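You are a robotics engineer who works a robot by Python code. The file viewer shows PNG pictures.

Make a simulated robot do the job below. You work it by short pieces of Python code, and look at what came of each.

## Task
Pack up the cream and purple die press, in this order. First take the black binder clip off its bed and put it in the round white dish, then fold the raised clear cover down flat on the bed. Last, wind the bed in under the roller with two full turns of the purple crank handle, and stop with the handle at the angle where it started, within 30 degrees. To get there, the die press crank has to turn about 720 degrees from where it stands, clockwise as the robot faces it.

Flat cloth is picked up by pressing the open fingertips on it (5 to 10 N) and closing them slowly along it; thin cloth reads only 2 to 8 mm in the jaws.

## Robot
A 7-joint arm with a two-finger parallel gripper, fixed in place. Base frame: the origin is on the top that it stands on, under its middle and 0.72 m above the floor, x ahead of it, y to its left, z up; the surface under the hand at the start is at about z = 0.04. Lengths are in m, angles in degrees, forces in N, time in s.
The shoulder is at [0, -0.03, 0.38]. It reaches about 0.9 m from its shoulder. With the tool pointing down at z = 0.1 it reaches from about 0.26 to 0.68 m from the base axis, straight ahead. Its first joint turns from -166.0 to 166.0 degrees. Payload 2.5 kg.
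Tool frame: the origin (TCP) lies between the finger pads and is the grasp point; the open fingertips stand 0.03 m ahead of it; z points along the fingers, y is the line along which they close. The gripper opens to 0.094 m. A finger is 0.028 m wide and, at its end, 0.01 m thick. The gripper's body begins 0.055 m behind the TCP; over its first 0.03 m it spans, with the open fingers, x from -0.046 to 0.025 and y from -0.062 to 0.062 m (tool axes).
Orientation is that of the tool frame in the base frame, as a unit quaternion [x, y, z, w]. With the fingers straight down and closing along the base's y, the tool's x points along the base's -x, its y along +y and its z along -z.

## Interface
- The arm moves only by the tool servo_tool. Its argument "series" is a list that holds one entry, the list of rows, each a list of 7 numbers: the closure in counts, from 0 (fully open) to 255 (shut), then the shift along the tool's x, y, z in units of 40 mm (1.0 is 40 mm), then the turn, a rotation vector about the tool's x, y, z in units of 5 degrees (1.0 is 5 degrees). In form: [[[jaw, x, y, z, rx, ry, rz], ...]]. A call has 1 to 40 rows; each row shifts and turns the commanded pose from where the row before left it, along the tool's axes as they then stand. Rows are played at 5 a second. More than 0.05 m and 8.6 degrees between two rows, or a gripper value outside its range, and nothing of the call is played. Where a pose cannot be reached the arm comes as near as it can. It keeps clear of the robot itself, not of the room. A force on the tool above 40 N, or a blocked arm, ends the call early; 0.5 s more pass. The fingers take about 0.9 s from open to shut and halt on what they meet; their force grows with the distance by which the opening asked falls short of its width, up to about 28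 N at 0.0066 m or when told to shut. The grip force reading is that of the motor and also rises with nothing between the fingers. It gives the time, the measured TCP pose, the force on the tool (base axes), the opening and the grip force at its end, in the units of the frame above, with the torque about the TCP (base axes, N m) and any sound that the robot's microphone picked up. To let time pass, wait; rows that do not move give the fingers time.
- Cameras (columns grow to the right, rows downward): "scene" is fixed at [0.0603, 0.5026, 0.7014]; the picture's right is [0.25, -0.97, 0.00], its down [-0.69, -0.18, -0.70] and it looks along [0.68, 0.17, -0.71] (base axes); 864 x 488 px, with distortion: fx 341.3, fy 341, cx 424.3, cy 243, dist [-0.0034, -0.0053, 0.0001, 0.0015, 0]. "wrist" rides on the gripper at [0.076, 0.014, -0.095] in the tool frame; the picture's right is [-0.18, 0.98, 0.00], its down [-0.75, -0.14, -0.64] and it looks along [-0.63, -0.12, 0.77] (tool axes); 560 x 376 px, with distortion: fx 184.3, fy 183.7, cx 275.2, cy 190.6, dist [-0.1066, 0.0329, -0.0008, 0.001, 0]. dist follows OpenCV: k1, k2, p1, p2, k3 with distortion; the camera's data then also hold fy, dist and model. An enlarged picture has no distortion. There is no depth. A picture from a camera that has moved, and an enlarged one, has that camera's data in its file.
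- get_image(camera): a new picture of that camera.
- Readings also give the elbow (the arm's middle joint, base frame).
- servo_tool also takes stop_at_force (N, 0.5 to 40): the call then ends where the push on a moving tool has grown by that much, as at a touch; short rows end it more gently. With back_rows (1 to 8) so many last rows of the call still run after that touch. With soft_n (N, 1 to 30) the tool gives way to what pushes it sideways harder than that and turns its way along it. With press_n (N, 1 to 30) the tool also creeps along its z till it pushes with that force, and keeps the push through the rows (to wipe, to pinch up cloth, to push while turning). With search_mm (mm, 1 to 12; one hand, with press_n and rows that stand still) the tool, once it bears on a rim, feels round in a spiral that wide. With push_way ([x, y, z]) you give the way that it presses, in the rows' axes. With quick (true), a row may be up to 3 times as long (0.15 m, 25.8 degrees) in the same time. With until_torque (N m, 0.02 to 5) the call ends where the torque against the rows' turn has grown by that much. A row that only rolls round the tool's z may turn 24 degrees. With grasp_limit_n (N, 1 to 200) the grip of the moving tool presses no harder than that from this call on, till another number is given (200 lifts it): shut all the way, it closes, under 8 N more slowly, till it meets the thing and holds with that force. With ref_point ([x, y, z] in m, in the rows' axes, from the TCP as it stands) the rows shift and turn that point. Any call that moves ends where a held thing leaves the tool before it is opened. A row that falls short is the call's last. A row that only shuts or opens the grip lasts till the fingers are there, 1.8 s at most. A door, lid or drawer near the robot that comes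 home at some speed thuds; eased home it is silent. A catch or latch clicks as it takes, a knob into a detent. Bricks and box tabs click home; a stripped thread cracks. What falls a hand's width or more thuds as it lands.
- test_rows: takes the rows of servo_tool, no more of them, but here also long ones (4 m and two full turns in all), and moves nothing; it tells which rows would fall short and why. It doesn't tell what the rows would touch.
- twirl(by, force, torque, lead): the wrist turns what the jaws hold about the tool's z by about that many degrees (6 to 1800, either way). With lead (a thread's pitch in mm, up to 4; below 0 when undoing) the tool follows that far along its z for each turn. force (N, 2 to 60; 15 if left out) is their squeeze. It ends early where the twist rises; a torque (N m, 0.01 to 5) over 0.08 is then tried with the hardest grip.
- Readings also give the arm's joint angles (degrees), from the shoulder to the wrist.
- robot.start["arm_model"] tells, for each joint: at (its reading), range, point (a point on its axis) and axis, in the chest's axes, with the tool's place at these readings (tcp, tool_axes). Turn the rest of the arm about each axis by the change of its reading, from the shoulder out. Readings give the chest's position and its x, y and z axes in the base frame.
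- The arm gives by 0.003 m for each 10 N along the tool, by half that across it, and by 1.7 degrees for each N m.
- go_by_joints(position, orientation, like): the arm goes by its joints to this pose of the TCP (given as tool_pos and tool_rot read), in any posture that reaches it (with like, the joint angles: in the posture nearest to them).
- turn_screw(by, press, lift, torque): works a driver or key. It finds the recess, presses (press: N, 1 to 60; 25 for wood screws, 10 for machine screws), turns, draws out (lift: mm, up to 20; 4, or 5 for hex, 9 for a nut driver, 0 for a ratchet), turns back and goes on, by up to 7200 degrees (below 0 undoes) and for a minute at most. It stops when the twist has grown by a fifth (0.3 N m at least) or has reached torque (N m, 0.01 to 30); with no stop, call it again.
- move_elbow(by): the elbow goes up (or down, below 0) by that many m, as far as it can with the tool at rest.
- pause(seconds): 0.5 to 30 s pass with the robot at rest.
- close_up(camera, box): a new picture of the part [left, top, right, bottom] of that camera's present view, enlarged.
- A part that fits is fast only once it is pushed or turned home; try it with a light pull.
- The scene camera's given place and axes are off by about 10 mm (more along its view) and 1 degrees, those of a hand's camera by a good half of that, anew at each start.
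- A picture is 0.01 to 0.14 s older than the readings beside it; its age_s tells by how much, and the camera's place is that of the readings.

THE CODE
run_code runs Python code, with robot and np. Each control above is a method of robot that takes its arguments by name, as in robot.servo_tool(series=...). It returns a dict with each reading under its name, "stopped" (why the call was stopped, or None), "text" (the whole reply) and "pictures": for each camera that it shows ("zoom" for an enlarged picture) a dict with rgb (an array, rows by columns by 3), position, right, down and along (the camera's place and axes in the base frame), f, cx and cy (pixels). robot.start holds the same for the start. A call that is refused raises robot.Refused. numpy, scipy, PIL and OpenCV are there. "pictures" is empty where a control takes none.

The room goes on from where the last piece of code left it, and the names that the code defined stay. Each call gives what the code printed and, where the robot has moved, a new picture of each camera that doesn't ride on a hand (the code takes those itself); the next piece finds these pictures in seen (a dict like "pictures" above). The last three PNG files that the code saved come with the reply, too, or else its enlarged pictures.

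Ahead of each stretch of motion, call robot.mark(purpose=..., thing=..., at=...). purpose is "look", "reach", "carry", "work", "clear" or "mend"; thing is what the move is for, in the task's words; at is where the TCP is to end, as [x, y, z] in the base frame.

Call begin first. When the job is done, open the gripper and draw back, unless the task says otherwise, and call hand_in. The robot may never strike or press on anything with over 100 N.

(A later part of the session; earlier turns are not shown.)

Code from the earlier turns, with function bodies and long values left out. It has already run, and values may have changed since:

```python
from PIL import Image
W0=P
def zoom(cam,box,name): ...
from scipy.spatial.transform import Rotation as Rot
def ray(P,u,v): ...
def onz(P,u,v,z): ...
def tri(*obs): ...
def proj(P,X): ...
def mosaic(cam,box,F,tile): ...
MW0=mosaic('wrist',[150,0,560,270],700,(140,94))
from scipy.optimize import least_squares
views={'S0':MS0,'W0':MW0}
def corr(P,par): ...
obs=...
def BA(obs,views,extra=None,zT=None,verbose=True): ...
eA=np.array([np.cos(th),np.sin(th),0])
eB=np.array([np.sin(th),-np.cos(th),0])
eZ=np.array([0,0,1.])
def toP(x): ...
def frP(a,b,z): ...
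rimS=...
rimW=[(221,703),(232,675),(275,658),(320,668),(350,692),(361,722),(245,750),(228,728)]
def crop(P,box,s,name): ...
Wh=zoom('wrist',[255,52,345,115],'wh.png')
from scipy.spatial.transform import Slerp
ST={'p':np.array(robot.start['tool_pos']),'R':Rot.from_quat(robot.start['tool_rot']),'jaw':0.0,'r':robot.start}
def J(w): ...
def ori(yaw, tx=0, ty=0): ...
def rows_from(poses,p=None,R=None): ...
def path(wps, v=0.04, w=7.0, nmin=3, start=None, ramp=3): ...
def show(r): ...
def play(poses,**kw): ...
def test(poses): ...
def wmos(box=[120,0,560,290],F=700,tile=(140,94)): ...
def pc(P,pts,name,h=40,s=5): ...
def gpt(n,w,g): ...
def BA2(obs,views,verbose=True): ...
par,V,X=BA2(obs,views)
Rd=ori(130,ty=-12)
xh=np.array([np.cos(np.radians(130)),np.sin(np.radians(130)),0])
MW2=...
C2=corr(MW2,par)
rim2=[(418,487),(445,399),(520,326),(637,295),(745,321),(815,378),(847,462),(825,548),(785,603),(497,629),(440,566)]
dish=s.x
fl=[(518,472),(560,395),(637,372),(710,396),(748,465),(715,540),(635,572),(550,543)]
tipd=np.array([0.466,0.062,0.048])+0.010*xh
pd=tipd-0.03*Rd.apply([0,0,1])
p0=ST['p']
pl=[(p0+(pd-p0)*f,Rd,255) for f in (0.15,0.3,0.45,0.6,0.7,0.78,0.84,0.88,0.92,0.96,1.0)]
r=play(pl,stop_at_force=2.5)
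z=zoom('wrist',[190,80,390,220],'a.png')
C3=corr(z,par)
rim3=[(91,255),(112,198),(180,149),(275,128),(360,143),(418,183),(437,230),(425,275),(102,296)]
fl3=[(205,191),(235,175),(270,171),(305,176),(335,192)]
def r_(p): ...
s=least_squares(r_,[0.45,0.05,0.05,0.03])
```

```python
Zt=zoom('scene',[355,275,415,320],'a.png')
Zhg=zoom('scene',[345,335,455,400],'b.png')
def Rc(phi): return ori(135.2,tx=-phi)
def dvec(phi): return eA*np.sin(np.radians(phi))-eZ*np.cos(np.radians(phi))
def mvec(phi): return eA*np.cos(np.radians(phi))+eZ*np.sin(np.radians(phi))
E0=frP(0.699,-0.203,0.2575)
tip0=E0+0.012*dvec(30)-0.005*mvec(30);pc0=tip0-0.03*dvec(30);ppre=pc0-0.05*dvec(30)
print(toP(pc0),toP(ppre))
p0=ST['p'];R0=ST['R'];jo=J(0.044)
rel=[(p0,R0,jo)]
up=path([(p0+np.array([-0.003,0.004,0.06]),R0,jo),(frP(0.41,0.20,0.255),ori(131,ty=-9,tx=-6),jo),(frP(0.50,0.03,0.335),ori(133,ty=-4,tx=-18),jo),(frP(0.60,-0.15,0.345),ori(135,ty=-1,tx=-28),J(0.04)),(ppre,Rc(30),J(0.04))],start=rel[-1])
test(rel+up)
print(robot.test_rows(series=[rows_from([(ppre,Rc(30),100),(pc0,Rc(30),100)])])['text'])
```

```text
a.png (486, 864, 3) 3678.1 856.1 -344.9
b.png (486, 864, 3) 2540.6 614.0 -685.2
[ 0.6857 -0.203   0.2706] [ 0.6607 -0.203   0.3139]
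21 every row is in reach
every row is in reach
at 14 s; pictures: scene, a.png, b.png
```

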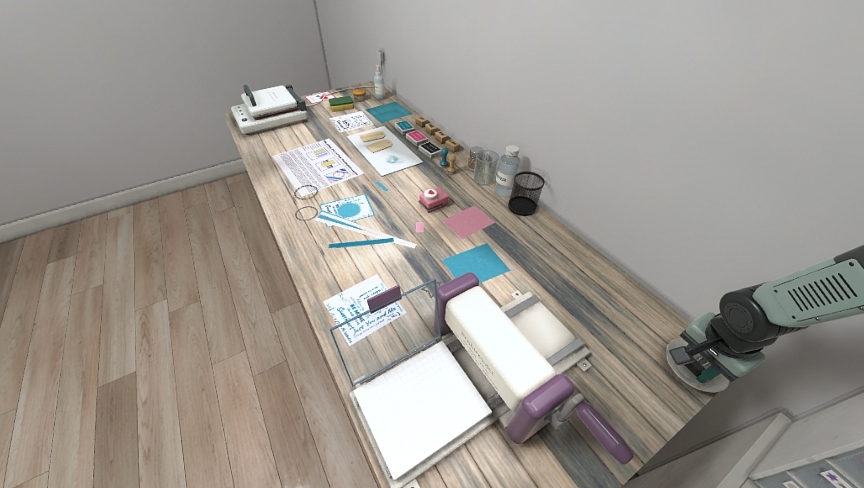

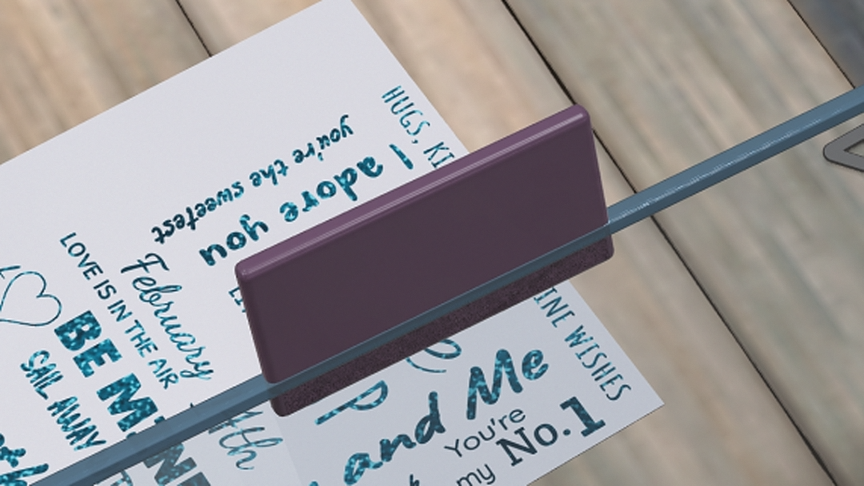

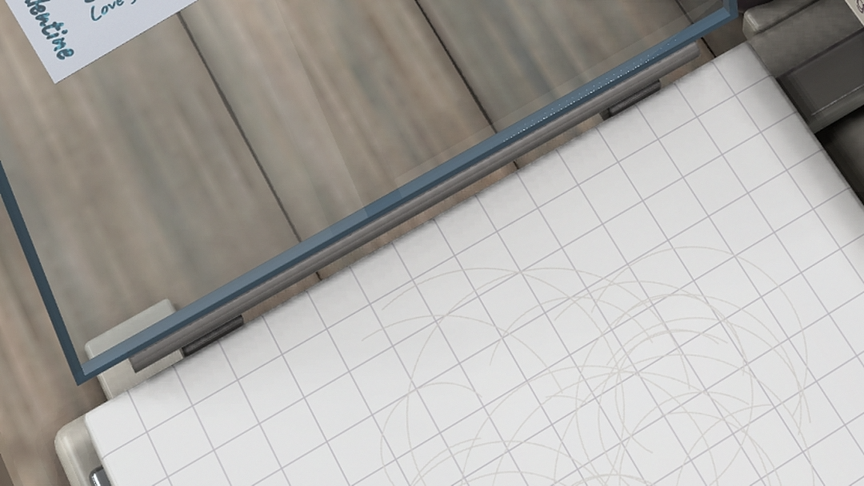

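```python
robot.mark(purpose='clear',thing='black binder clip',at=up[2][0].tolist())
r=play(rel+up[:3])
print(r['opening'])
robot.mark(purpose='reach',thing='raised clear cover',at=pc0.tolist())
up2=path([(frP(0.41,0.20,0.255),ori(131,ty=-9,tx=-6),jo),(frP(0.50,0.03,0.335),ori(133,ty=-4,tx=-18),jo),(frP(0.60,-0.15,0.345),ori(135,ty=-1,tx=-28),J(0.04)),(ppre,Rc(30),J(0.04))])
r=play(up2)
MW3=wmos([100,0,520,280],600,(165,110));Image.fromarray(MW3['rgb']).save('mw3.png')
Zd=zoom('scene',[650,325,750,405],'a.png')
```

```text
t: 15.5
tool_pos: [0.4501, 0.0793, 0.1565]
tool_rot: [0.42, 0.902, -0.043, 0.093]
wrist_force: [-0.6, -0.6, 0.1]
ft_torque: [0.03, 0.01, 0.02]
opening: 0.0444
grip_force: 0.1
joint angles: [-29.6, 41.9, -14.1, 112.5, -4.6, 22.4, 73.5]
elbow: [0.2387, 0.0959, 0.628]
joints allow a turn about the tool's z of: [160.0, -300.0]
chest position: [-0.0004, 0.0009, 0.3802]
chest axes: [[1.0, 0.0, 0.0], [0.0, 1.0, 0.0], [0.0, 0.0, 1.0]]
P [0.3734 0.2635 0.1565] err [-0.0008 -0.0007 -0.0016] [ 0.0934 -0.0431  0.0134]
0.0444
t: 19.7
tool_pos: [0.3228, 0.6134, 0.3129]
tool_rot: [0.371, 0.892, 0.238, 0.099]
wrist_force: [0.7, -0.4, -0.5]
ft_torque: [0.02, 0.0, 0.0]
opening: 0.0408
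grip_force: 0.0
joint angles: [-72.1, 52.0, -11.8, 60.6, -2.5, 40.2, 113.7]
elbow: [0.1024, 0.2639, 0.5762]
joints allow a turn about the tool's z of: [80.0, -310.0]
chest position: [-0.0004, 0.0009, 0.3802]
chest axes: [[1.0, 0.0, 0.0], [0.0, 1.0, 0.0], [0.0, 0.0, 1.0]]
P [ 0.6627 -0.2032  0.3129] err [ 0.0013  0.0016 -0.001 ] [ 0.1207 -0.1842  0.3175]
a.png (486, 864, 3) 2043.0 -1224.4 -491.5
at 20 s; pictures: scene, mw3.png, a.png
```

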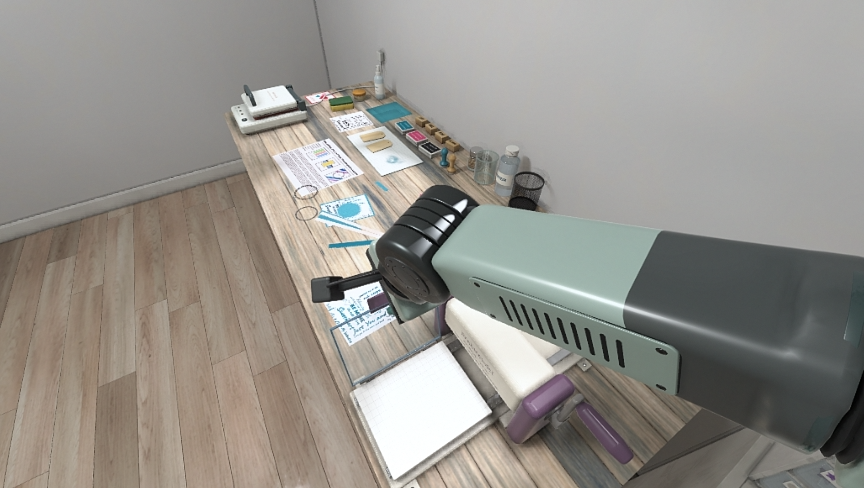

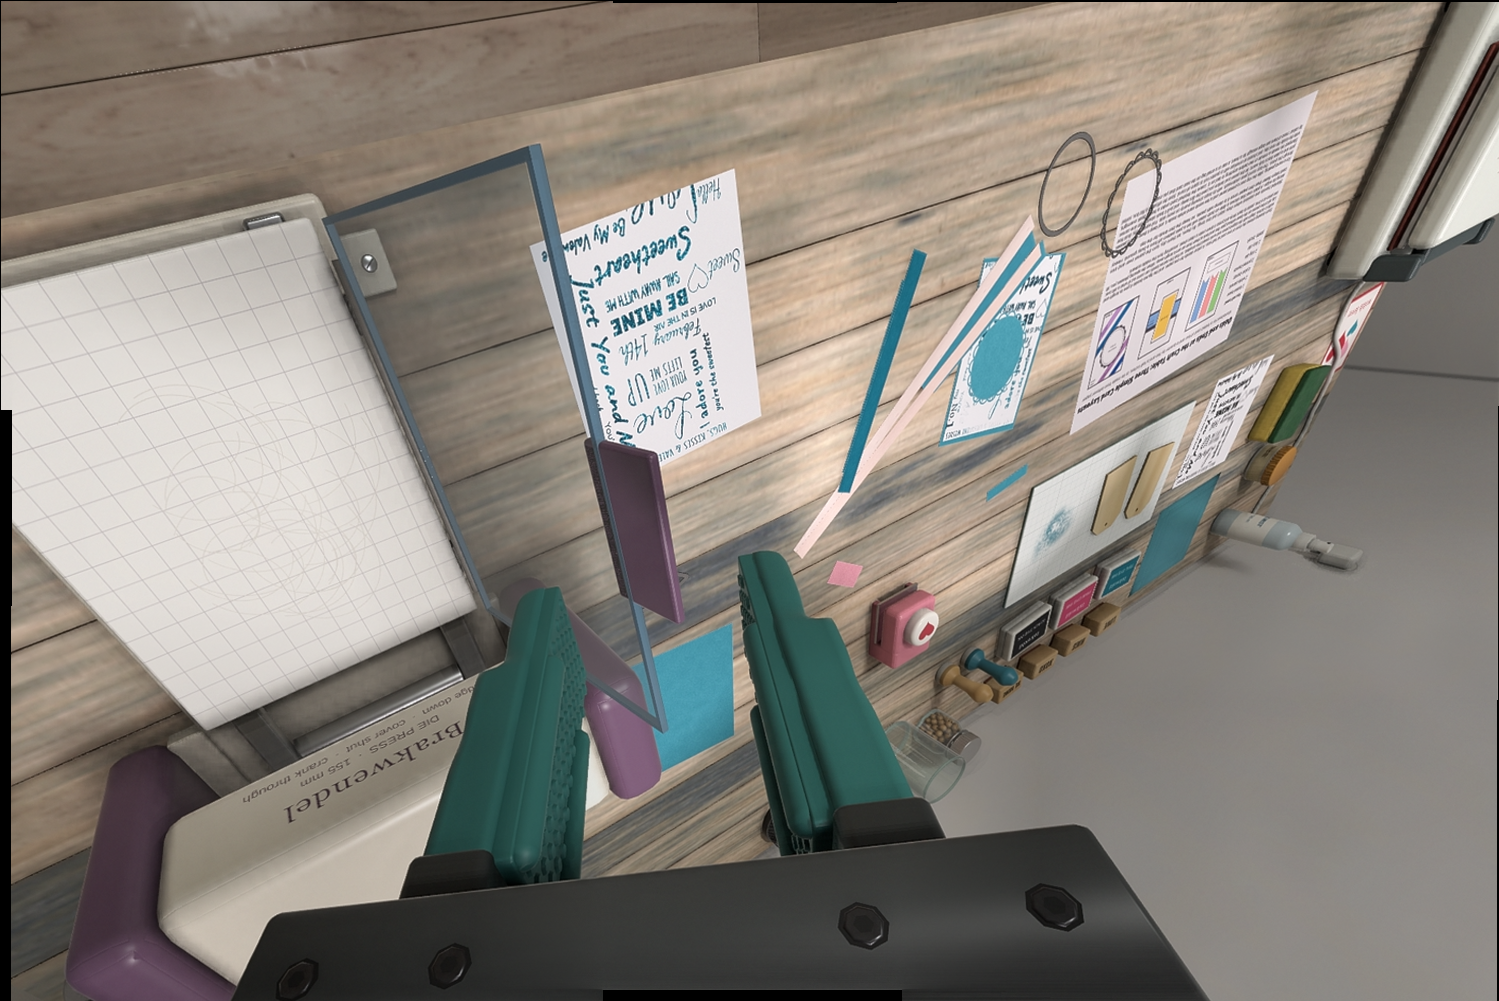

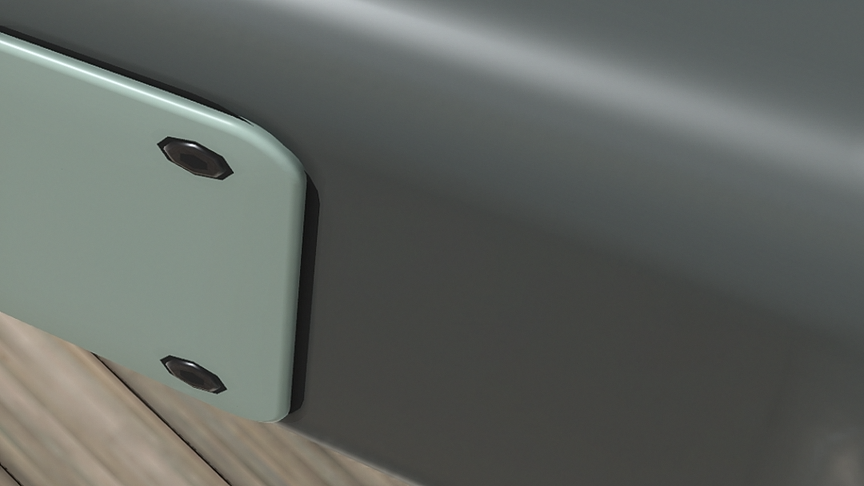

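```python
views['W3']=MW3
for n,uv in {'pV':(530,246),'pH':(734,169),'sh1':(1317,91),'sh3':(1070,434),'st1':(914,249),'st2':(838,490),'blue2':(732,624),'cov_tl':(535,149),'cov_tr':(664,729),'cov_bl':(328,221),'cov_br':(489,612),'tab_l':(655,452),'tab_r':(681,622),'bed_nr':(207,731),'bed_fr':(478,607)}.items(): obs[n][1]['W3']=uv
par,V,X=BA2(obs,views)
Zt['cam']='scene';Zhg['cam']='scene'
Ct=corr(Zt,par);Ch=corr(Zhg,par)
def onA(P,u,v,a):
    o,d=ray(P,u,v);return o+d*(a-o@eA)/(d@eA)
def onB(P,u,v,b):
    o,d=ray(P,u,v);return o+d*(b-o@eB)/(d@eB)
print('rod',tri((Ch,135,365),(V['W3'],340,262)))
for z in (0.073,0.076,0.079): print(z,toP(onz(Ch,135,365,z)),toP(onz(Ch,697,50,z)),toP(onz(V['W1'],1101,394,z)),toP(onz(V['W0'],976,502,z)))
Wz=zoom('wrist',[190,60,310,220],'a.png')
```

```text
scene [ 0.0034  0.0008 -0.0136] [-0.4671  0.7851 -0.4378] wrist [ 0.0059 -0.0055  0.0023] [-0.3664 -0.1931  0.0962] z [0.0406 0.0735] g [ 0.0131  0.0003  0.0236 -0.0627  0.0213  0.0389] cost 45.638186744781535
[[-3.3, 1.9], [-0.6, 1.7], [1.6, -3.2], [5.6, -2.3], [0.9, -1.8], [1.1, -0.1], [-4.4, 2.3], [-3.6, 2.1], [-0.1, 2.8], [-0.8, 4.0], [1.3, -18.3], [4.6, -17.7], [-0.1, 0.9], [-0.2, 0.5], [-2.2, -0.3]]
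[[ 0.0002  0.0001 -0.0002 -0.0002  0.002   0.0013]
 [ 0.0002 -0.0002  0.0003 -0.0004 -0.0008 -0.0006]
 [-0.0002 -0.0007 -0.0002  0.0006  0.0002 -0.0005]]
pV [0.3487 0.7283 0.0408] [ 0.7625 -0.2657  0.0408] [[-0.3, 0.3], [-0.8, 0.1], [0.2, -0.4]]
pW [0.4542 0.6374 0.0408] [ 0.7723 -0.1268  0.0408] [[0.9, 2.1], [-0.5, 0.4], [0.3, -0.2]]
pH [0.4357 0.8276 0.0405] [ 0.8943 -0.274   0.0405] [[0.6, 1.4], [0.6, 0.1], [0.8, 0.4]]
st1 [0.591  0.8859 0.0405] [ 1.0451 -0.2049  0.0405] [[0.4, -0.4], [0.2, -0.9], [0.2, 0.4]]
st2 [0.6534 0.7296 0.0405] [ 0.9781 -0.0504  0.0405] [[-0.2, -0.2], [0.3, 0.1], [-0.6, 0.5]]
sh1 [0.9477 1.2644 0.0405] [ 1.565  -0.2185  0.0405] [[1.0, -0.4], [0.3, -0.8], [-0.0, 0.2]]
sh2 [1.1083 1.1247 0.0408] [ 1.579  -0.0061  0.0408] [[-2.7, 0.3], [-2.3, 0.1]]
sh3 [0.9288 0.9174 0.0406] [1.3054 0.0127 0.0406] [[-0.2, -0.7], [0.2, -0.7], [-0.5, 0.6]]
sh4 [0.7688 1.0569 0.0404] [ 1.2917 -0.1992  0.0404] [[2.2, -0.3], [1.2, -0.4]]
blue [0.6297 0.424  0.0406] [0.7446 0.148  0.0406] [[0.5, -0.4], [0.3, -0.6]]
pink [0.795  0.4771 0.0409] [0.8987 0.2279 0.0409] [[0.6, 0.3], [-0.7, 0.4], [0.0, -1.5]]
tc [ 0.4956 -0.0433  0.0406] [0.3185 0.3822 0.0406] [[-0.2, 0.8], [-0.3, 1.5]]
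scr1 [0.4222 0.2663 0.0432] [0.4864 0.112  0.0432] [[0.1, 0.4], [0.2, 0.3]]
scr2 [0.5597 0.4045 0.0437] [0.6815 0.1121 0.0437] [[0.1, 0.1], [-0.0, 0.0]]
cov_tl [0.2809 0.6982 0.2345] [ 0.6934 -0.2926  0.2345] [[0.2, -0.2], [0.0, 0.9], [-0.7, -0.3]]
cov_tr [0.4102 0.5687 0.2343] [ 0.6926 -0.1097  0.2343] [[-1.2, -0.2], [-1.5, -0.4], [-0.0, 0.6], [-0.2, -1.1]]
cov_bl [0.262  0.6785 0.085 ] [ 0.6661 -0.2922  0.085 ] [[-1.2, -0.0], [-0.2, -0.3], [0.0, 0.7]]
cov_br [0.3905 0.5504 0.0843] [ 0.6657 -0.1107  0.0843] [[1.1, -1.8], [-0.2, -1.2], [0.1, 0.4], [-0.3, -4.5]]
tab_l [0.33   0.6562 0.257 ] [ 0.6982 -0.2282  0.257 ] [[-0.7, 0.7], [-0.0, 0.5], [-0.0, 0.3]]
tab_r [0.3678 0.6171 0.2577] [ 0.6971 -0.1739  0.2577] [[2.0, -0.1], [-0.0, -1.3], [0.8, -0.3]]
bed_nr [0.2808 0.4361 0.0734] [ 0.5073 -0.108   0.0734] [[-0.3, 1.0], [0.1, 1.9], [0.1, 1.4], [-0.5, -1.2]]
bed_fl [0.2561 0.6766 0.0737] [ 0.6606 -0.2951  0.0737] [[-0.8, 0.4], [-0.5, 0.3]]
bed_fr [0.3897 0.5447 0.073 ] [ 0.661  -0.1073  0.073 ] [[0.1, -1.1], [1.3, -1.0], [0.1, 0.4], [-0.6, 0.9]]
clipa [0.2808 0.5233 0.0902] [ 0.5692 -0.1695  0.0902] [[1.9, 0.1], [1.1, 1.3], [-0.7, -0.6]]
clipb [0.2523 0.5103 0.0902] [ 0.5399 -0.1806  0.0902] [[1.6, -0.8], [0.2, -0.6], [-0.1, -0.5]]
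bed_nl [0.1492 0.5703 0.0738] [ 0.5098 -0.296   0.0738] [[-0.3, 1.1], [0.6, -0.1]]
blue2 [0.625  0.5922 0.0407] [0.8606 0.0262 0.0407] [[-0.7, -1.0], [-1.0, 0.1], [1.1, -0.6]]
pink2 [0.7099 0.5559 0.0404] [0.8946 0.1121 0.0404] [[-1.9, 0.4], [-0.0, 1.7]]
rod (array([0.2706, 0.6694, 0.0747]), [0.0004, 0.0004])
0.073 [ 0.6665 -0.28    0.073 ] [ 0.6658 -0.1203  0.073 ] [ 0.6647 -0.1174  0.073 ] [ 0.6697 -0.1214  0.073 ]
0.076 [ 0.6652 -0.2802  0.076 ] [ 0.6645 -0.1212  0.076 ] [ 0.6639 -0.1197  0.076 ] [ 0.6676 -0.1212  0.076 ]
0.079 [ 0.6639 -0.2803  0.079 ] [ 0.6632 -0.1221  0.079 ] [ 0.6631 -0.1219  0.079 ] [ 0.6655 -0.1209  0.079 ]
a.png (375, 560, 3) 406.2 340.3 308.5
at 20 s; pictures: a.png
```

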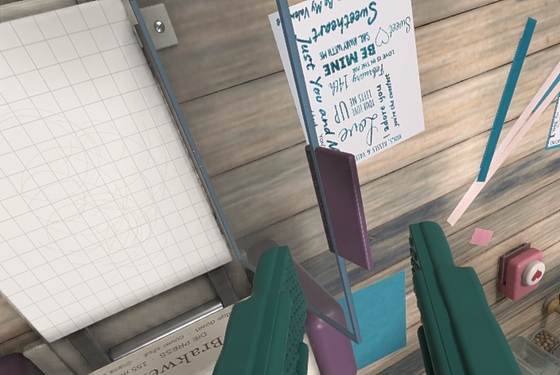

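```python
HA,HZ,TB=0.665,0.076,-0.201
def cage(theta,off=0.0):
    phi=55-25*theta/100.2;t=np.radians(theta)
    C=frP(HA-0.175*np.cos(t),TB,HZ+0.175*np.sin(t))
    return C+(0.007-0.03)*dvec(phi)+off*mvec(phi),Rc(phi)
pc0,R0c=cage(100.2)
allp=[(*cage(t),J(0.022)) for t in np.linspace(100.2,0,20)]
print(toP(pc0),toP(allp[-1][0]));test(allp)
print('base edge',[toP(onz(V['S0'],1133,796,z)) for z in(0.05,0.055)])
robot.mark(purpose='reach',thing='raised clear cover',at=pc0.tolist())
p0=ST['p']
pl=[(p0+(pc0-p0)*f,R0c,j) for f,j in((0.15,J(0.04)),(0.45,J(0.04)),(0.75,J(0.04)),(0.93,J(0.022)),(1,J(0.022)))]
r=play(pl)
Wz=zoom('wrist',[220,110,350,220],'a.png')
```

```text
[ 0.6845 -0.201   0.2682] [ 0.4712 -0.201   0.0892]
20 every row is in reach
base edge [array([0.4968, 0.1355, 0.05  ]), array([0.496, 0.132, 0.055])]
t: 21.4
tool_pos: [0.3412, 0.6283, 0.2673]
tool_rot: [0.37, 0.892, 0.241, 0.1]
wrist_force: [0.0, 0.1, -0.1]
ft_torque: [-0.01, 0.0, -0.01]
opening: 0.0224
grip_force: 0.0
joint angles: [-70.3, 59.1, -11.4, 54.6, -1.9, 38.7, 113.2]
elbow: [0.119, 0.2808, 0.5348]
joints allow a turn about the tool's z of: [80.0, -310.0]
chest position: [-0.0004, 0.0009, 0.3802]
chest axes: [[1.0, 0.0, 0.0], [0.0, 1.0, 0.0], [0.0, 0.0, 1.0]]
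P [ 0.6862 -0.2006  0.2673] err [ 0.0015  0.001  -0.0009] [-0.2397 -0.1325  0.2215]
a.png (375, 560, 3) 608.0 246.0 275.9
at 21 s; pictures: scene, a.png
```

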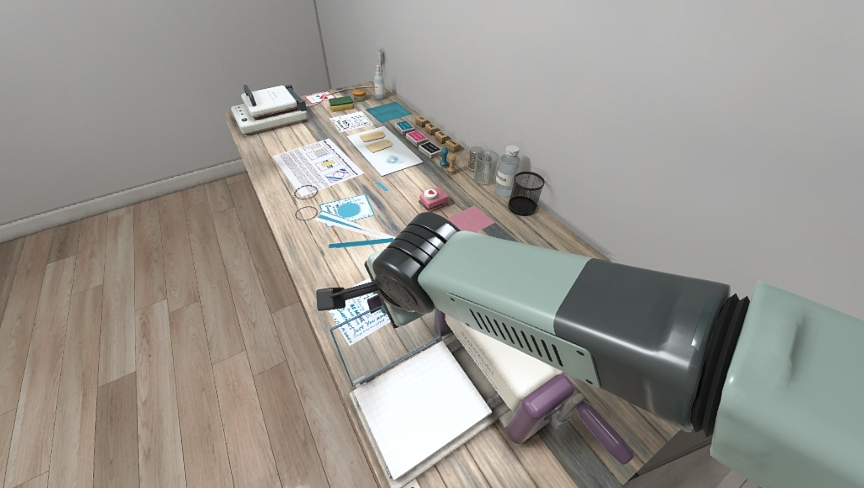

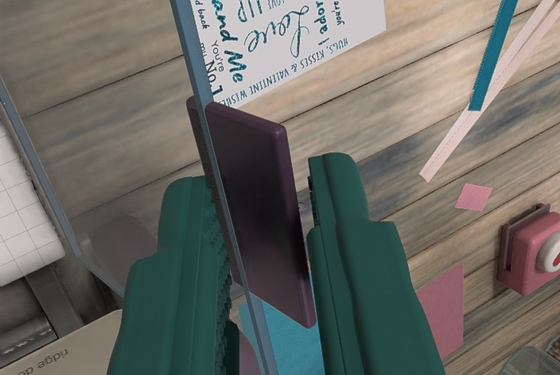

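```python
robot.mark(purpose='work',thing='fold the clear cover down',at=cage(0)[0].tolist())
steps=np.array([1.5,3,4,5,6,6.5,7,7,7,7,7,6.5,6,5,4,2.7])
ths=100.2-np.cumsum(steps);print(ths)
jc=J(0.022)
r=play([(*cage(t),jc) for t in ths])
MW4=wmos([0,40,440,376],600,(165,110));Image.fromarray(MW4['rgb']).save('mw4.png')
```

```text
[98.7 95.7 91.7 86.7 80.7 74.2 67.2 60.2 53.2 46.2 39.2 32.7 26.7 21.7 17.7 15. ]
t: 25.2
tool_pos: [0.1949, 0.4802, 0.1341]
tool_rot: [0.345, 0.833, 0.398, 0.167]
wrist_force: [0.0, 0.5, 0.2]
ft_torque: [0.0, -0.01, 0.01]
opening: 0.0224
grip_force: 0.0
joint angles: [-107.4, 60.0, -35.1, 117.4, 18.6, -28.4, 123.5]
elbow: [-0.0796, 0.2944, 0.5355]
joints allow a turn about the tool's z of: [180.0, 0.0]
chest position: [-0.0004, 0.0009, 0.3802]
chest axes: [[1.0, 0.0, 0.0], [0.0, 1.0, 0.0], [0.0, 0.0, 1.0]]
P [ 0.4781 -0.2001  0.1341] err [ 0.0007 -0.0006 -0.0016] [ 0.0961 -0.3587  0.0233]
at 25 s; pictures: scene, mw4.png
```

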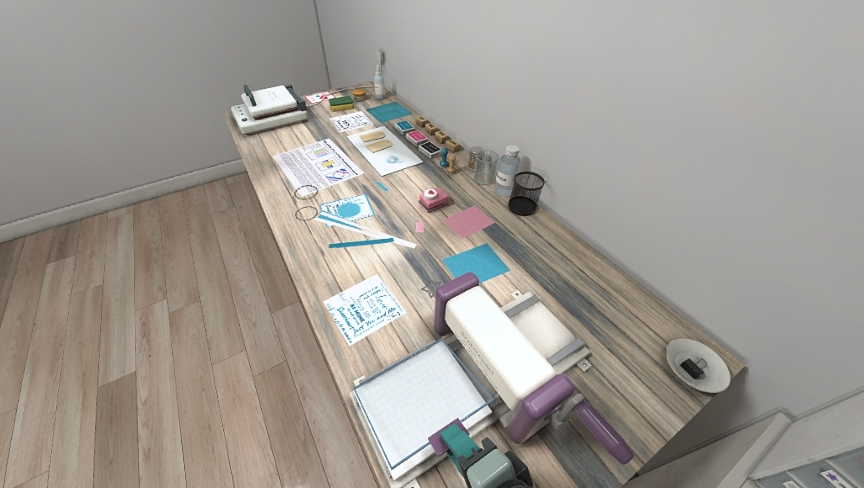

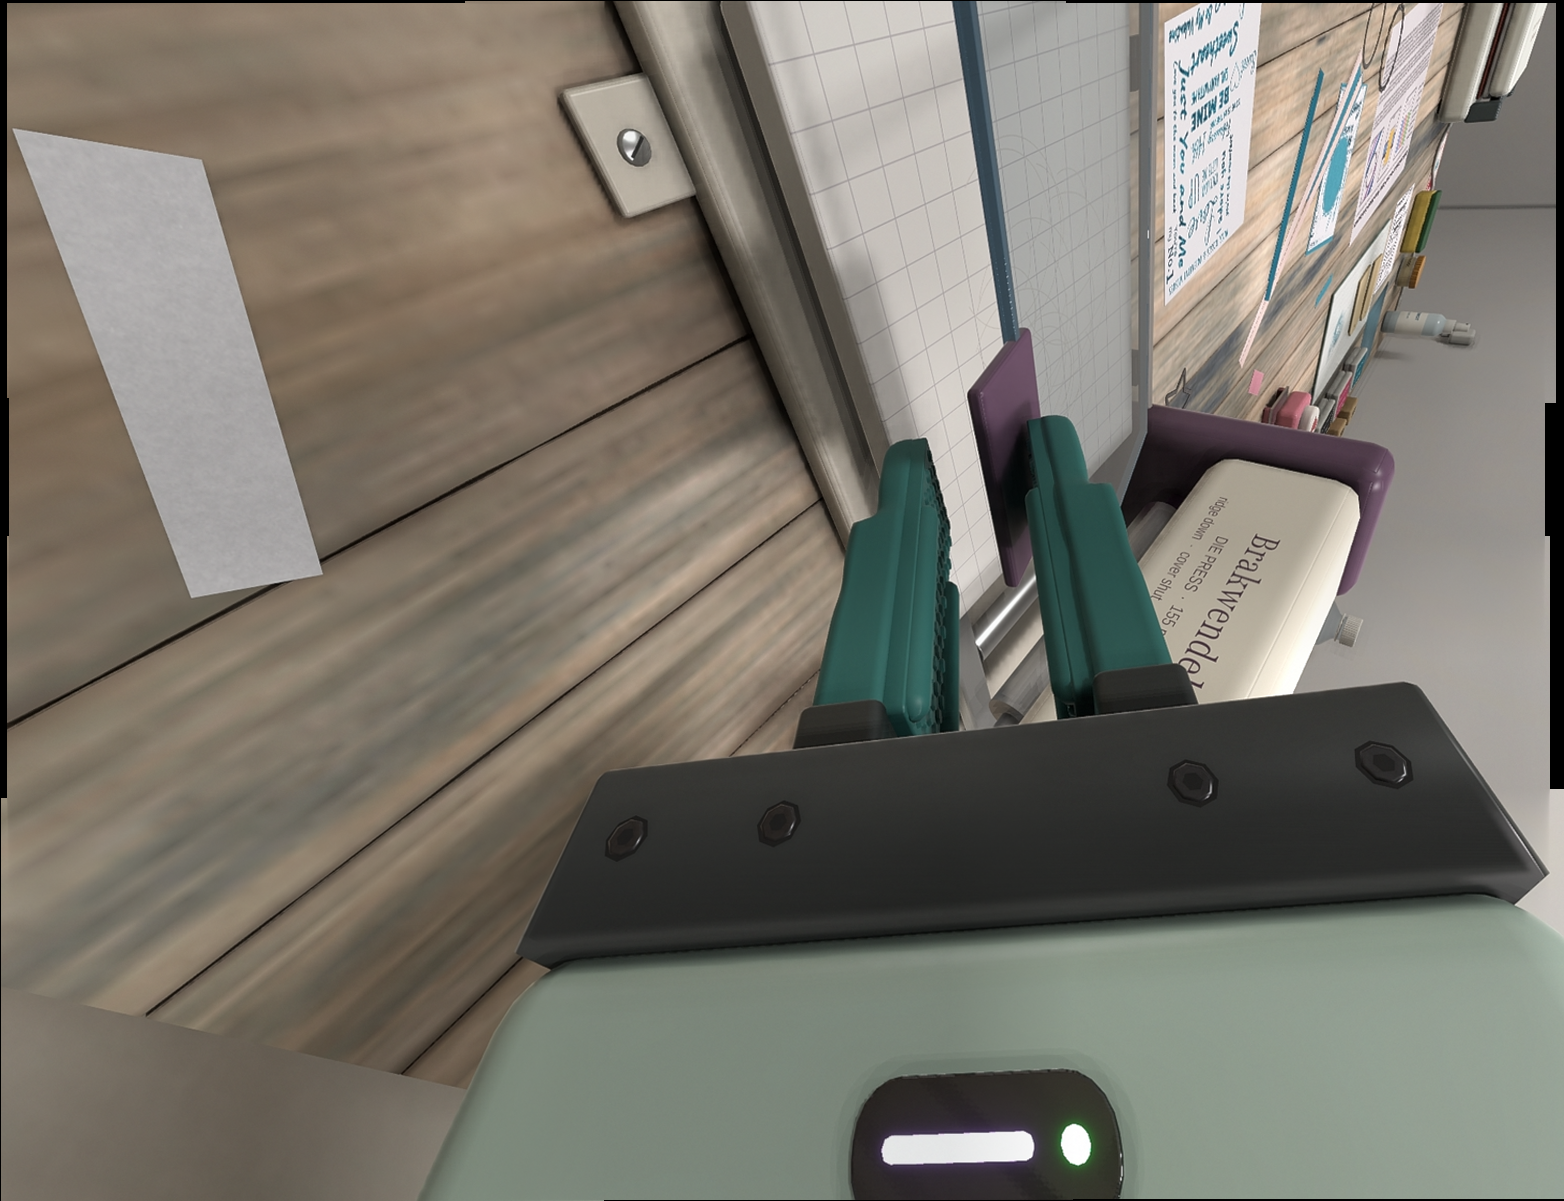

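```python
robot.mark(purpose='work',thing='fold the clear cover flat on the bed',at=cage(-0.5)[0].tolist())
r=play([(*cage(t),jc) for t in (13.5,12,10.5,9,7.5,6,4.5,3,2,1,0.3,-0.4,-1.1,-1.8,-2.4)],stop_at_force=4)
Wz=zoom('wrist',[150,20,380,220],'a.png')
Sz=zoom('scene',[340,330,520,488],'b.png')
```

```text
t: 28.4
tool_pos: [0.1921, 0.4775, 0.0889]
tool_rot: [0.338, 0.819, 0.429, 0.178]
wrist_force: [0.9, 0.6, 1.3]
ft_torque: [0.03, -0.01, -0.01]
opening: 0.0225
grip_force: 1.1
joint angles: [-105.6, 67.0, -30.2, 115.6, 27.0, -37.7, 119.8]
elbow: [-0.075, 0.3111, 0.4915]
joints allow a turn about the tool's z of: [170.0, 0.0]
chest position: [-0.0004, 0.0009, 0.3802]
chest axes: [[1.0, 0.0, 0.0], [0.0, 1.0, 0.0], [0.0, 0.0, 1.0]]
stopped in row 13: the force on the tool changed by as much as was asked; the commanded pose now lies on the row's line, as far along as the tool got
P [ 0.4742 -0.2002  0.0889] err [0.0027 0.0015 0.0072] [ 0.27   -0.1318 -0.0177]
a.png (375, 560, 3) 317.1 300.0 321.7
b.png (486, 864, 3) 1042.6 415.6 -266.1
at 28 s; pictures: scene, a.png, b.png
```

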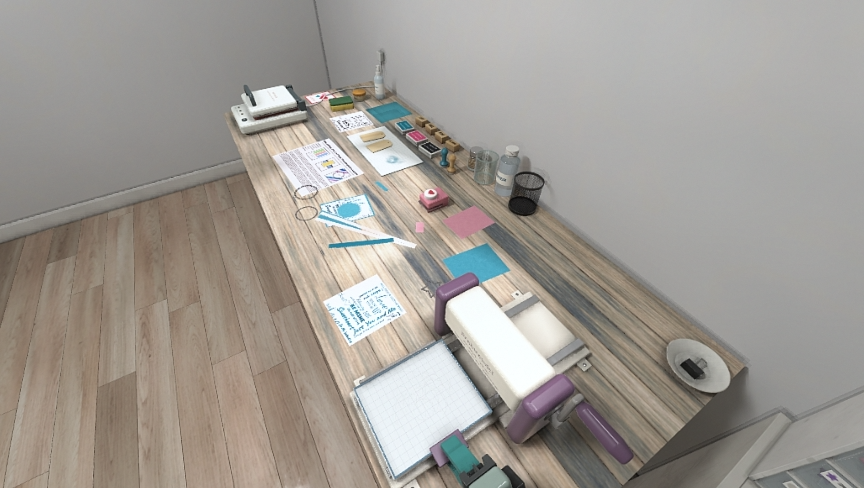

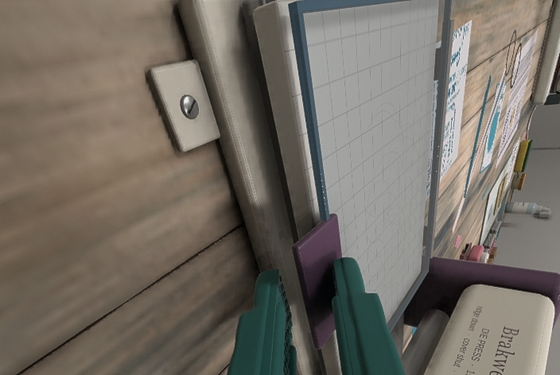

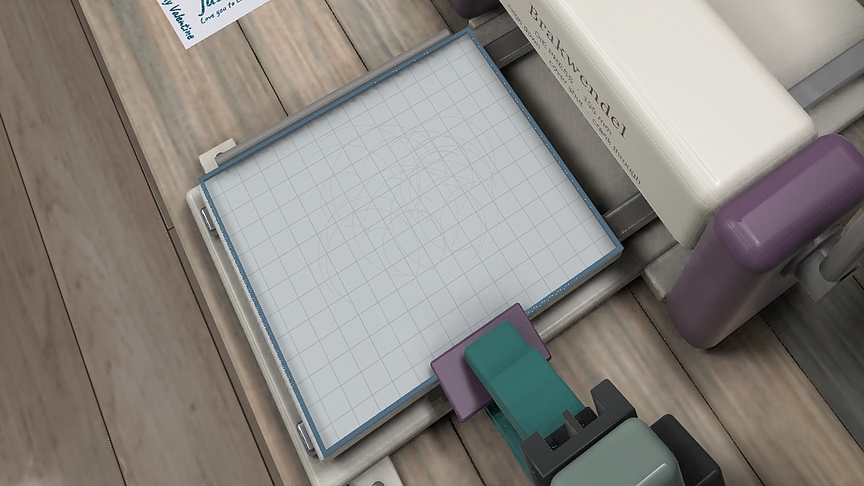

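```python
MSc=mosaic('scene',[495,365,645,475],3000,(96,54))
def gam(a,g=0.7): return np.clip(255*(a/255.)**g,0,255).astype(np.uint8)
Image.fromarray(gam(MSc['rgb'])).save('a.png');print(MSc['rgb'].shape)
b=Image.fromarray(gam(MW0['rgb'])).crop((460,240,800,550)).resize((1360,1240),Image.BICUBIC);b.save('b.png')
Image.fromarray(gam(Wh['rgb'])).resize((1400,937),Image.BICUBIC).save('c.png')
```

```text
(976, 1332, 3)
at 28 s; pictures: a.png, b.png, c.png
```

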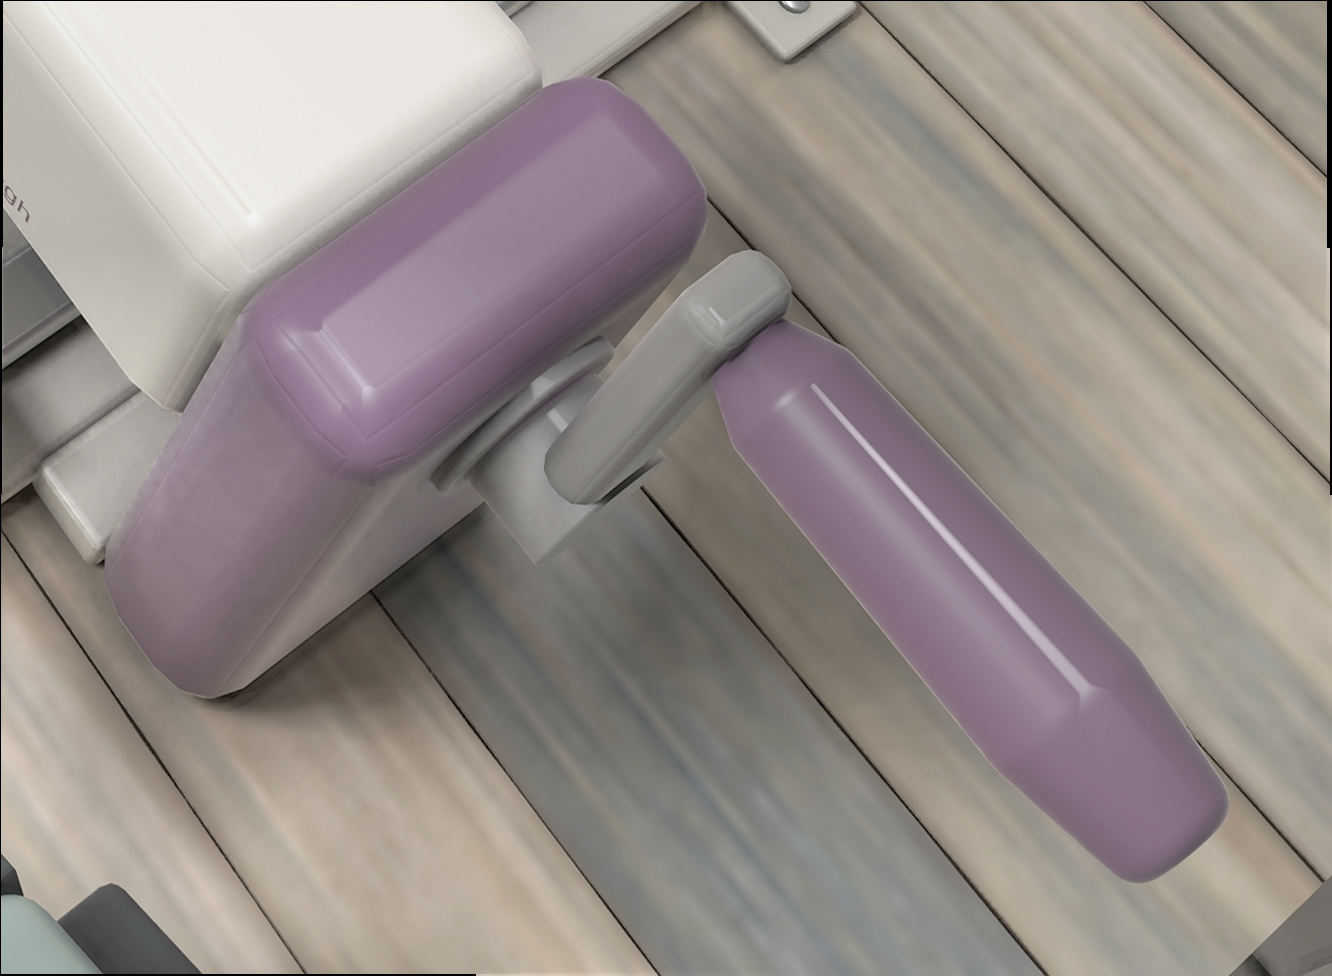

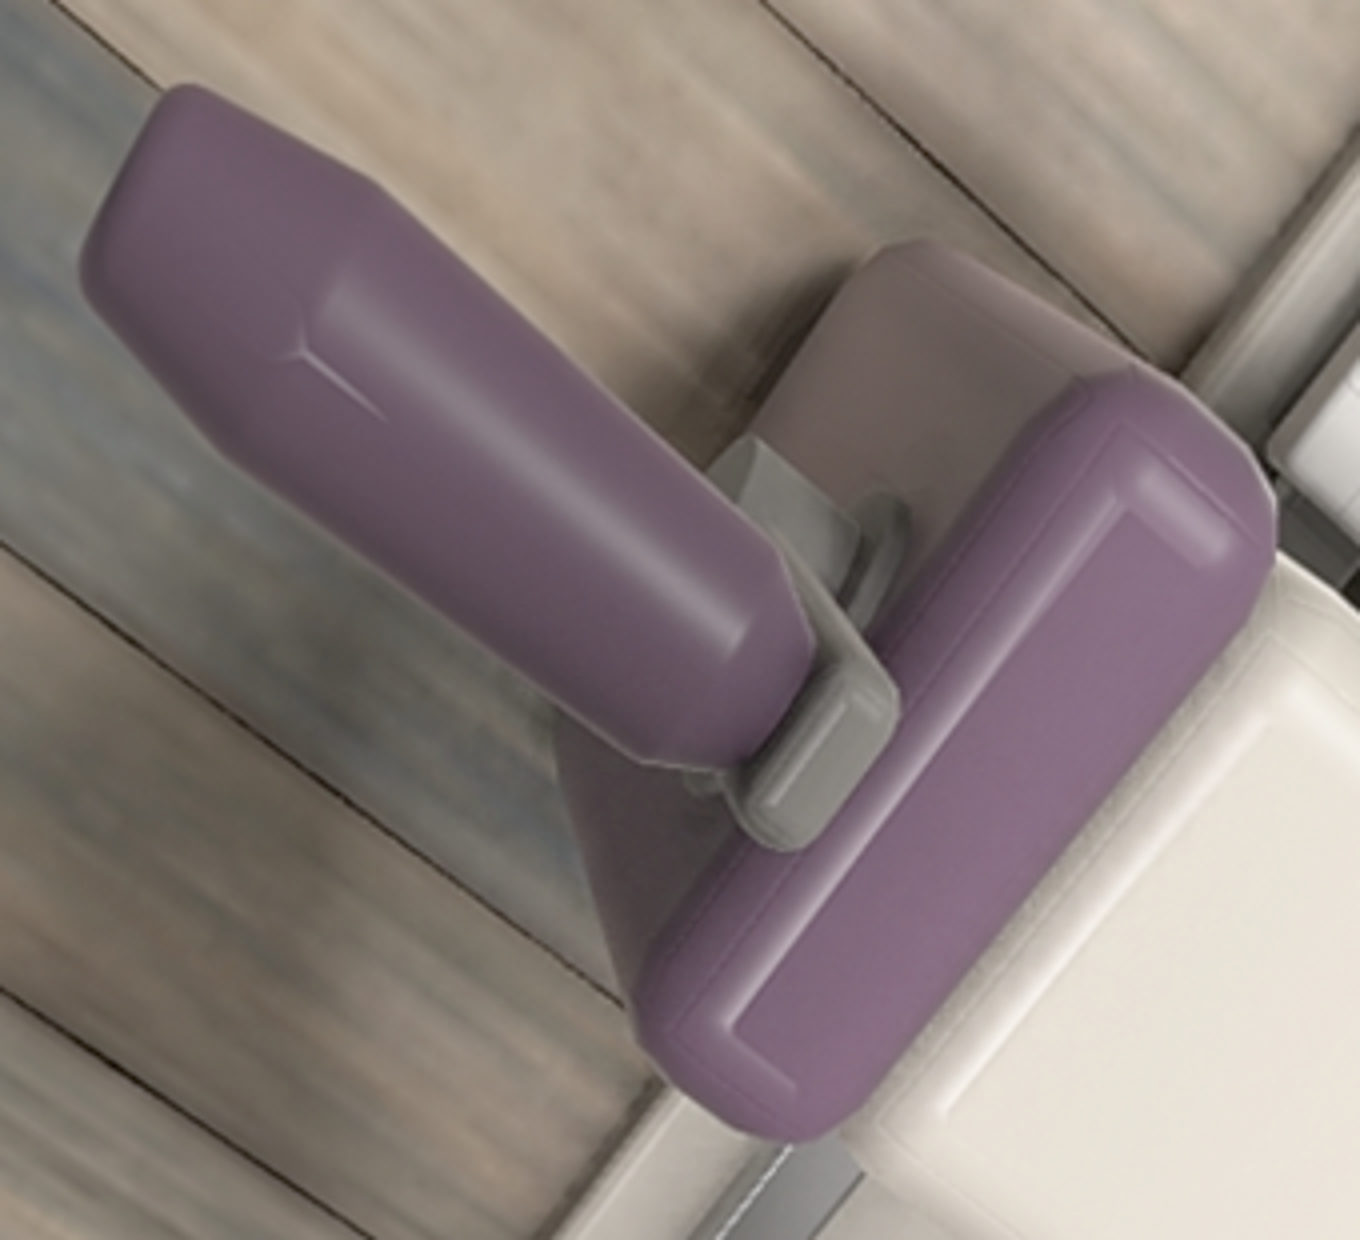

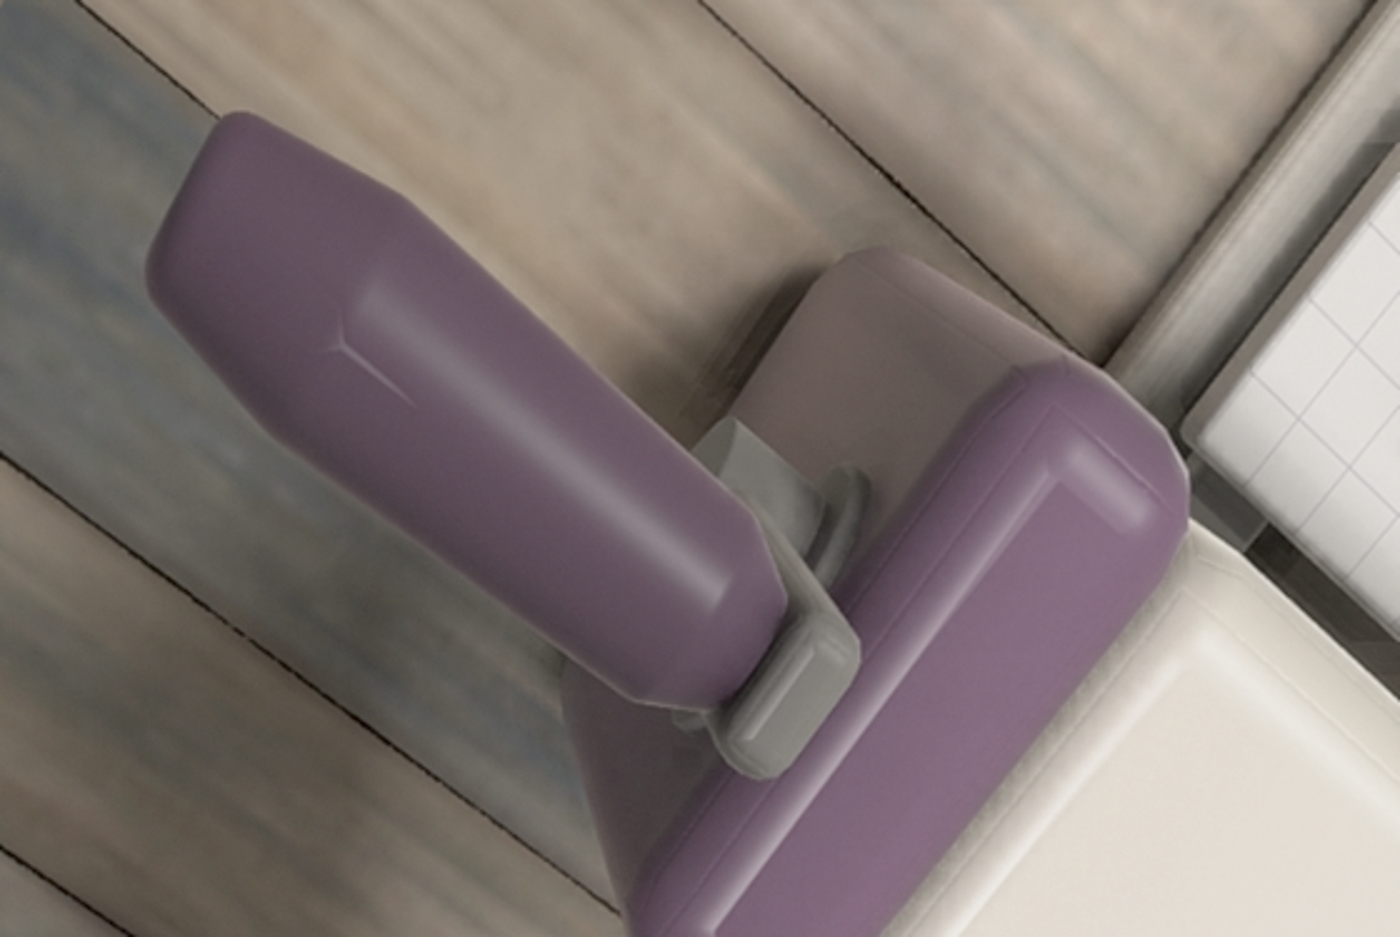

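```python
Cs=corr(MSc,par);Cw=V['W0']
def wb(u,v): return (460+(u+0.5)/4-0.5,240+(v+0.5)/4-0.5)
def sil(P,uv,B,Z):
    o,d=ray(P,*uv);o=toP(o);d=toP(d)
    t=((B-o[1])*d[1]+(Z-o[2])*d[2])/(d[1]**2+d[2]**2);q=o+t*d
    return np.hypot(q[1]-B,q[2]-Z),q[0]
def fitax(groups,x0,fixB=None):
    def res(p):
        out=[]
        for i,g in enumerate(groups):
            for P,uv in g:
                rr,a=sil(P,uv,p[0],p[1]);out+=[rr-p[2+2*i],0.5*(a-p[3+2*i])]
        if fixB is not None: out.append(p[0]-fixB)
        return out
    s=least_squares(res,list(x0)+[0.012,0.42]*len(groups));return s
s=fitax([[(Cs,(735,445)),(Cs,(851,350)),(Cw,wb(778,545)),(Cw,wb(640,760))],[(Cs,(995,768)),(Cs,(1138,658)),(Cw,wb(376,182)),(Cw,wb(225,455))],[(Cs,(1120,878)),(Cs,(1226,795)),(Cw,wb(195,85)),(Cw,wb(82,280))]],[-0.058,0.235]);print('handle',s.x,np.round(s.fun*1000,1));hfit=s.x
G=[[(Cs,(538,565)),(Cs,(665,460)),(Cw,wb(755,436))],[(Cs,(470,477)),(Cs,(600,376)),(Cw,wb(858,528))]]
s=fitax(G,[-0.058,0.15]);print('hub',s.x,np.round(s.fun*1000,1))
for k,o in {'top flat nl':((368,392),wb(1127,490)),'top flat nr':((650,200),wb(735,1030)),'top flat fl':((323,328),wb(1205,560)),'bottom':((210,697),wb(905,243))}.items():
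    x,e=tri((Cs,*o[0]),(Cw,*o[1]));print(k,toP(x),e)
for b in(-0.060,-0.058,-0.056,-0.054):
    print(b,toP(onB(Cs,601,512,b)))
```

```text
handle [-0.0577  0.2294  0.0108  0.4213  0.0122  0.3744  0.0087  0.3575] [-0.3 -0.   0.4 -0.2 -0.2  0.   0.2  0.2  0.1  0.2 -0.1 -0.2 -0.1  0.   0.1  0.   0.4  0.2 -0.1 -0.   0.1  0.1 -0.4 -0.3]
hub [-0.0577  0.1561  0.0135  0.4282  0.0136  0.4435] [ 0.2  0.1 -0.3 -0.   0.2 -0.1 -0.1  0.1  0.3 -0.3 -0.2  0.2]
top flat nl [ 0.4581 -0.0906  0.1863] [0.0002, 0.0002]
top flat nr [ 0.4586 -0.0249  0.1807] [0.002, 0.002]
top flat fl [ 0.4689 -0.0906  0.1882] [0.0001, 0.0001]
bottom [ 0.4491 -0.0975  0.0574] [0.0005, 0.0005]
-0.06 [ 0.4282 -0.06    0.1605]
-0.058 [ 0.4284 -0.058   0.1562]
-0.056 [ 0.4286 -0.056   0.152 ]
-0.054 [ 0.4288 -0.054   0.1478]
at 28 s; pictures: none, as the robot has not moved
```

```python
PH=18;Rk=ori(225.2,ty=-PH);AG=0.386
CB,CZ,CR=-0.0577,0.156,0.0735
def crank(a,CB=None,CZ=None,CR=None):
    g=globals();CB=g['CB'] if CB is None else CB;CZ=g['CZ'] if CZ is None else CZ;CR=g['CR'] if CR is None else CR
    t=np.radians(a);return frP(AG,CB+CR*np.sin(t),CZ+CR*np.cos(t))-0.010*dvec(PH)
p0,R0=ST['p'],ST['R']
sl=Slerp([0,1],Rot.concatenate([R0,Rk]))
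pk=crank(0);ppk=pk-0.065*dvec(PH)
jw=J(0.06)
W=[(p0-0.03*dvec(55)+0.001*mvec(55),R0,jc),(frP(0.415,-0.20,0.17),sl(0.22),J(0.04)),(frP(0.385,-0.175,0.255),sl(0.55),jw),(frP(0.368,-0.115,0.308),sl(0.85),jw),(ppk,Rk,jw)]
pl=path(W,w=7.5)
def wcam(p,R):
    P=dict(W0);Rt0=Rot.from_quat(MW0['tr']);M=R*Rt0.inv()
    P['position']=p+R.apply([0.082,0.0085,-0.093])
    for k in('right','down','along'):P[k]=M.apply(W0[k])
    return P
for i,(p,R,j) in enumerate(pl):
    C=wcam(p,R);print(i,toP(p),round(j),'cam',toP(C['position']),proj(C,[frP(0.428,CB,CZ),frP(0.38,CB,CZ+CR)]).round().tolist())
test(pl)
test(pl+[(pk,Rk,jw)]+[(crank(a),Rk,255) for a in range(30,361,30)])
```

```text
0 [ 0.4658 -0.2002  0.0945] 195 cam [ 0.3943 -0.2824  0.1542] [[341.0, 348.0], [529.0, 711.0]]
1 [ 0.4486 -0.2002  0.1089] 195 cam [ 0.377  -0.2824  0.1686] [[334.0, 321.0], [430.0, 493.0]]
2 [ 0.4317 -0.2015  0.1331] 182 cam [ 0.356  -0.2815  0.1906] [[308.0, 300.0], [361.0, 409.0]]
3 [ 0.4231 -0.2022  0.1498] 165 cam [ 0.3421 -0.2788  0.2047] [[286.0, 291.0], [322.0, 388.0]]
4 [ 0.4164 -0.2009  0.166 ] 150 cam [ 0.3304 -0.2733  0.219 ] [[266.0, 281.0], [290.0, 371.0]]
5 [ 0.4096 -0.1961  0.186 ] 134 cam [ 0.3189 -0.2639  0.2373] [[247.0, 266.0], [259.0, 349.0]]
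6 [ 0.4031 -0.1912  0.2062] 118 cam [ 0.3082 -0.2538  0.2565] [[231.0, 249.0], [233.0, 324.0]]
7 [ 0.3967 -0.1859  0.2257] 104 cam [ 0.2981 -0.2429  0.2755] [[219.0, 231.0], [213.0, 298.0]]
8 [ 0.39   -0.1798  0.2438] 94 cam [ 0.2881 -0.2308  0.2935] [[211.0, 212.0], [199.0, 272.0]]
9 [ 0.3828 -0.1725  0.2599] 92 cam [ 0.2784 -0.2172  0.3102] [[208.0, 195.0], [191.0, 246.0]]
10 [ 0.3775 -0.1616  0.2772] 92 cam [ 0.2711 -0.1999  0.3285] [[208.0, 176.0], [188.0, 218.0]]
11 [ 0.3739 -0.147   0.2935] 92 cam [ 0.2661 -0.1789  0.3464] [[214.0, 157.0], [192.0, 189.0]]
12 [ 0.3708 -0.1297  0.3049] 92 cam [ 0.2623 -0.1552  0.3599] [[224.0, 142.0], [204.0, 165.0]]
13 [ 0.3671 -0.11    0.308 ] 92 cam [ 0.2586 -0.1292  0.3655] [[239.0, 133.0], [223.0, 151.0]]
14 [ 0.3645 -0.0851  0.3062] 92 cam [ 0.2567 -0.0986  0.3665] [[259.0, 129.0], [250.0, 142.0]]
15 [ 0.3633 -0.0664  0.303 ] 92 cam [ 0.2562 -0.0764  0.3652] [[275.0, 129.0], [271.0, 140.0]]
16 [ 0.3628 -0.0577  0.3008] 92 cam [ 0.2561 -0.0662  0.3639] [[282.0, 130.0], [281.0, 141.0]]
17 every row is in reach
30 every row is in reach
at 28 s; pictures: scene
```

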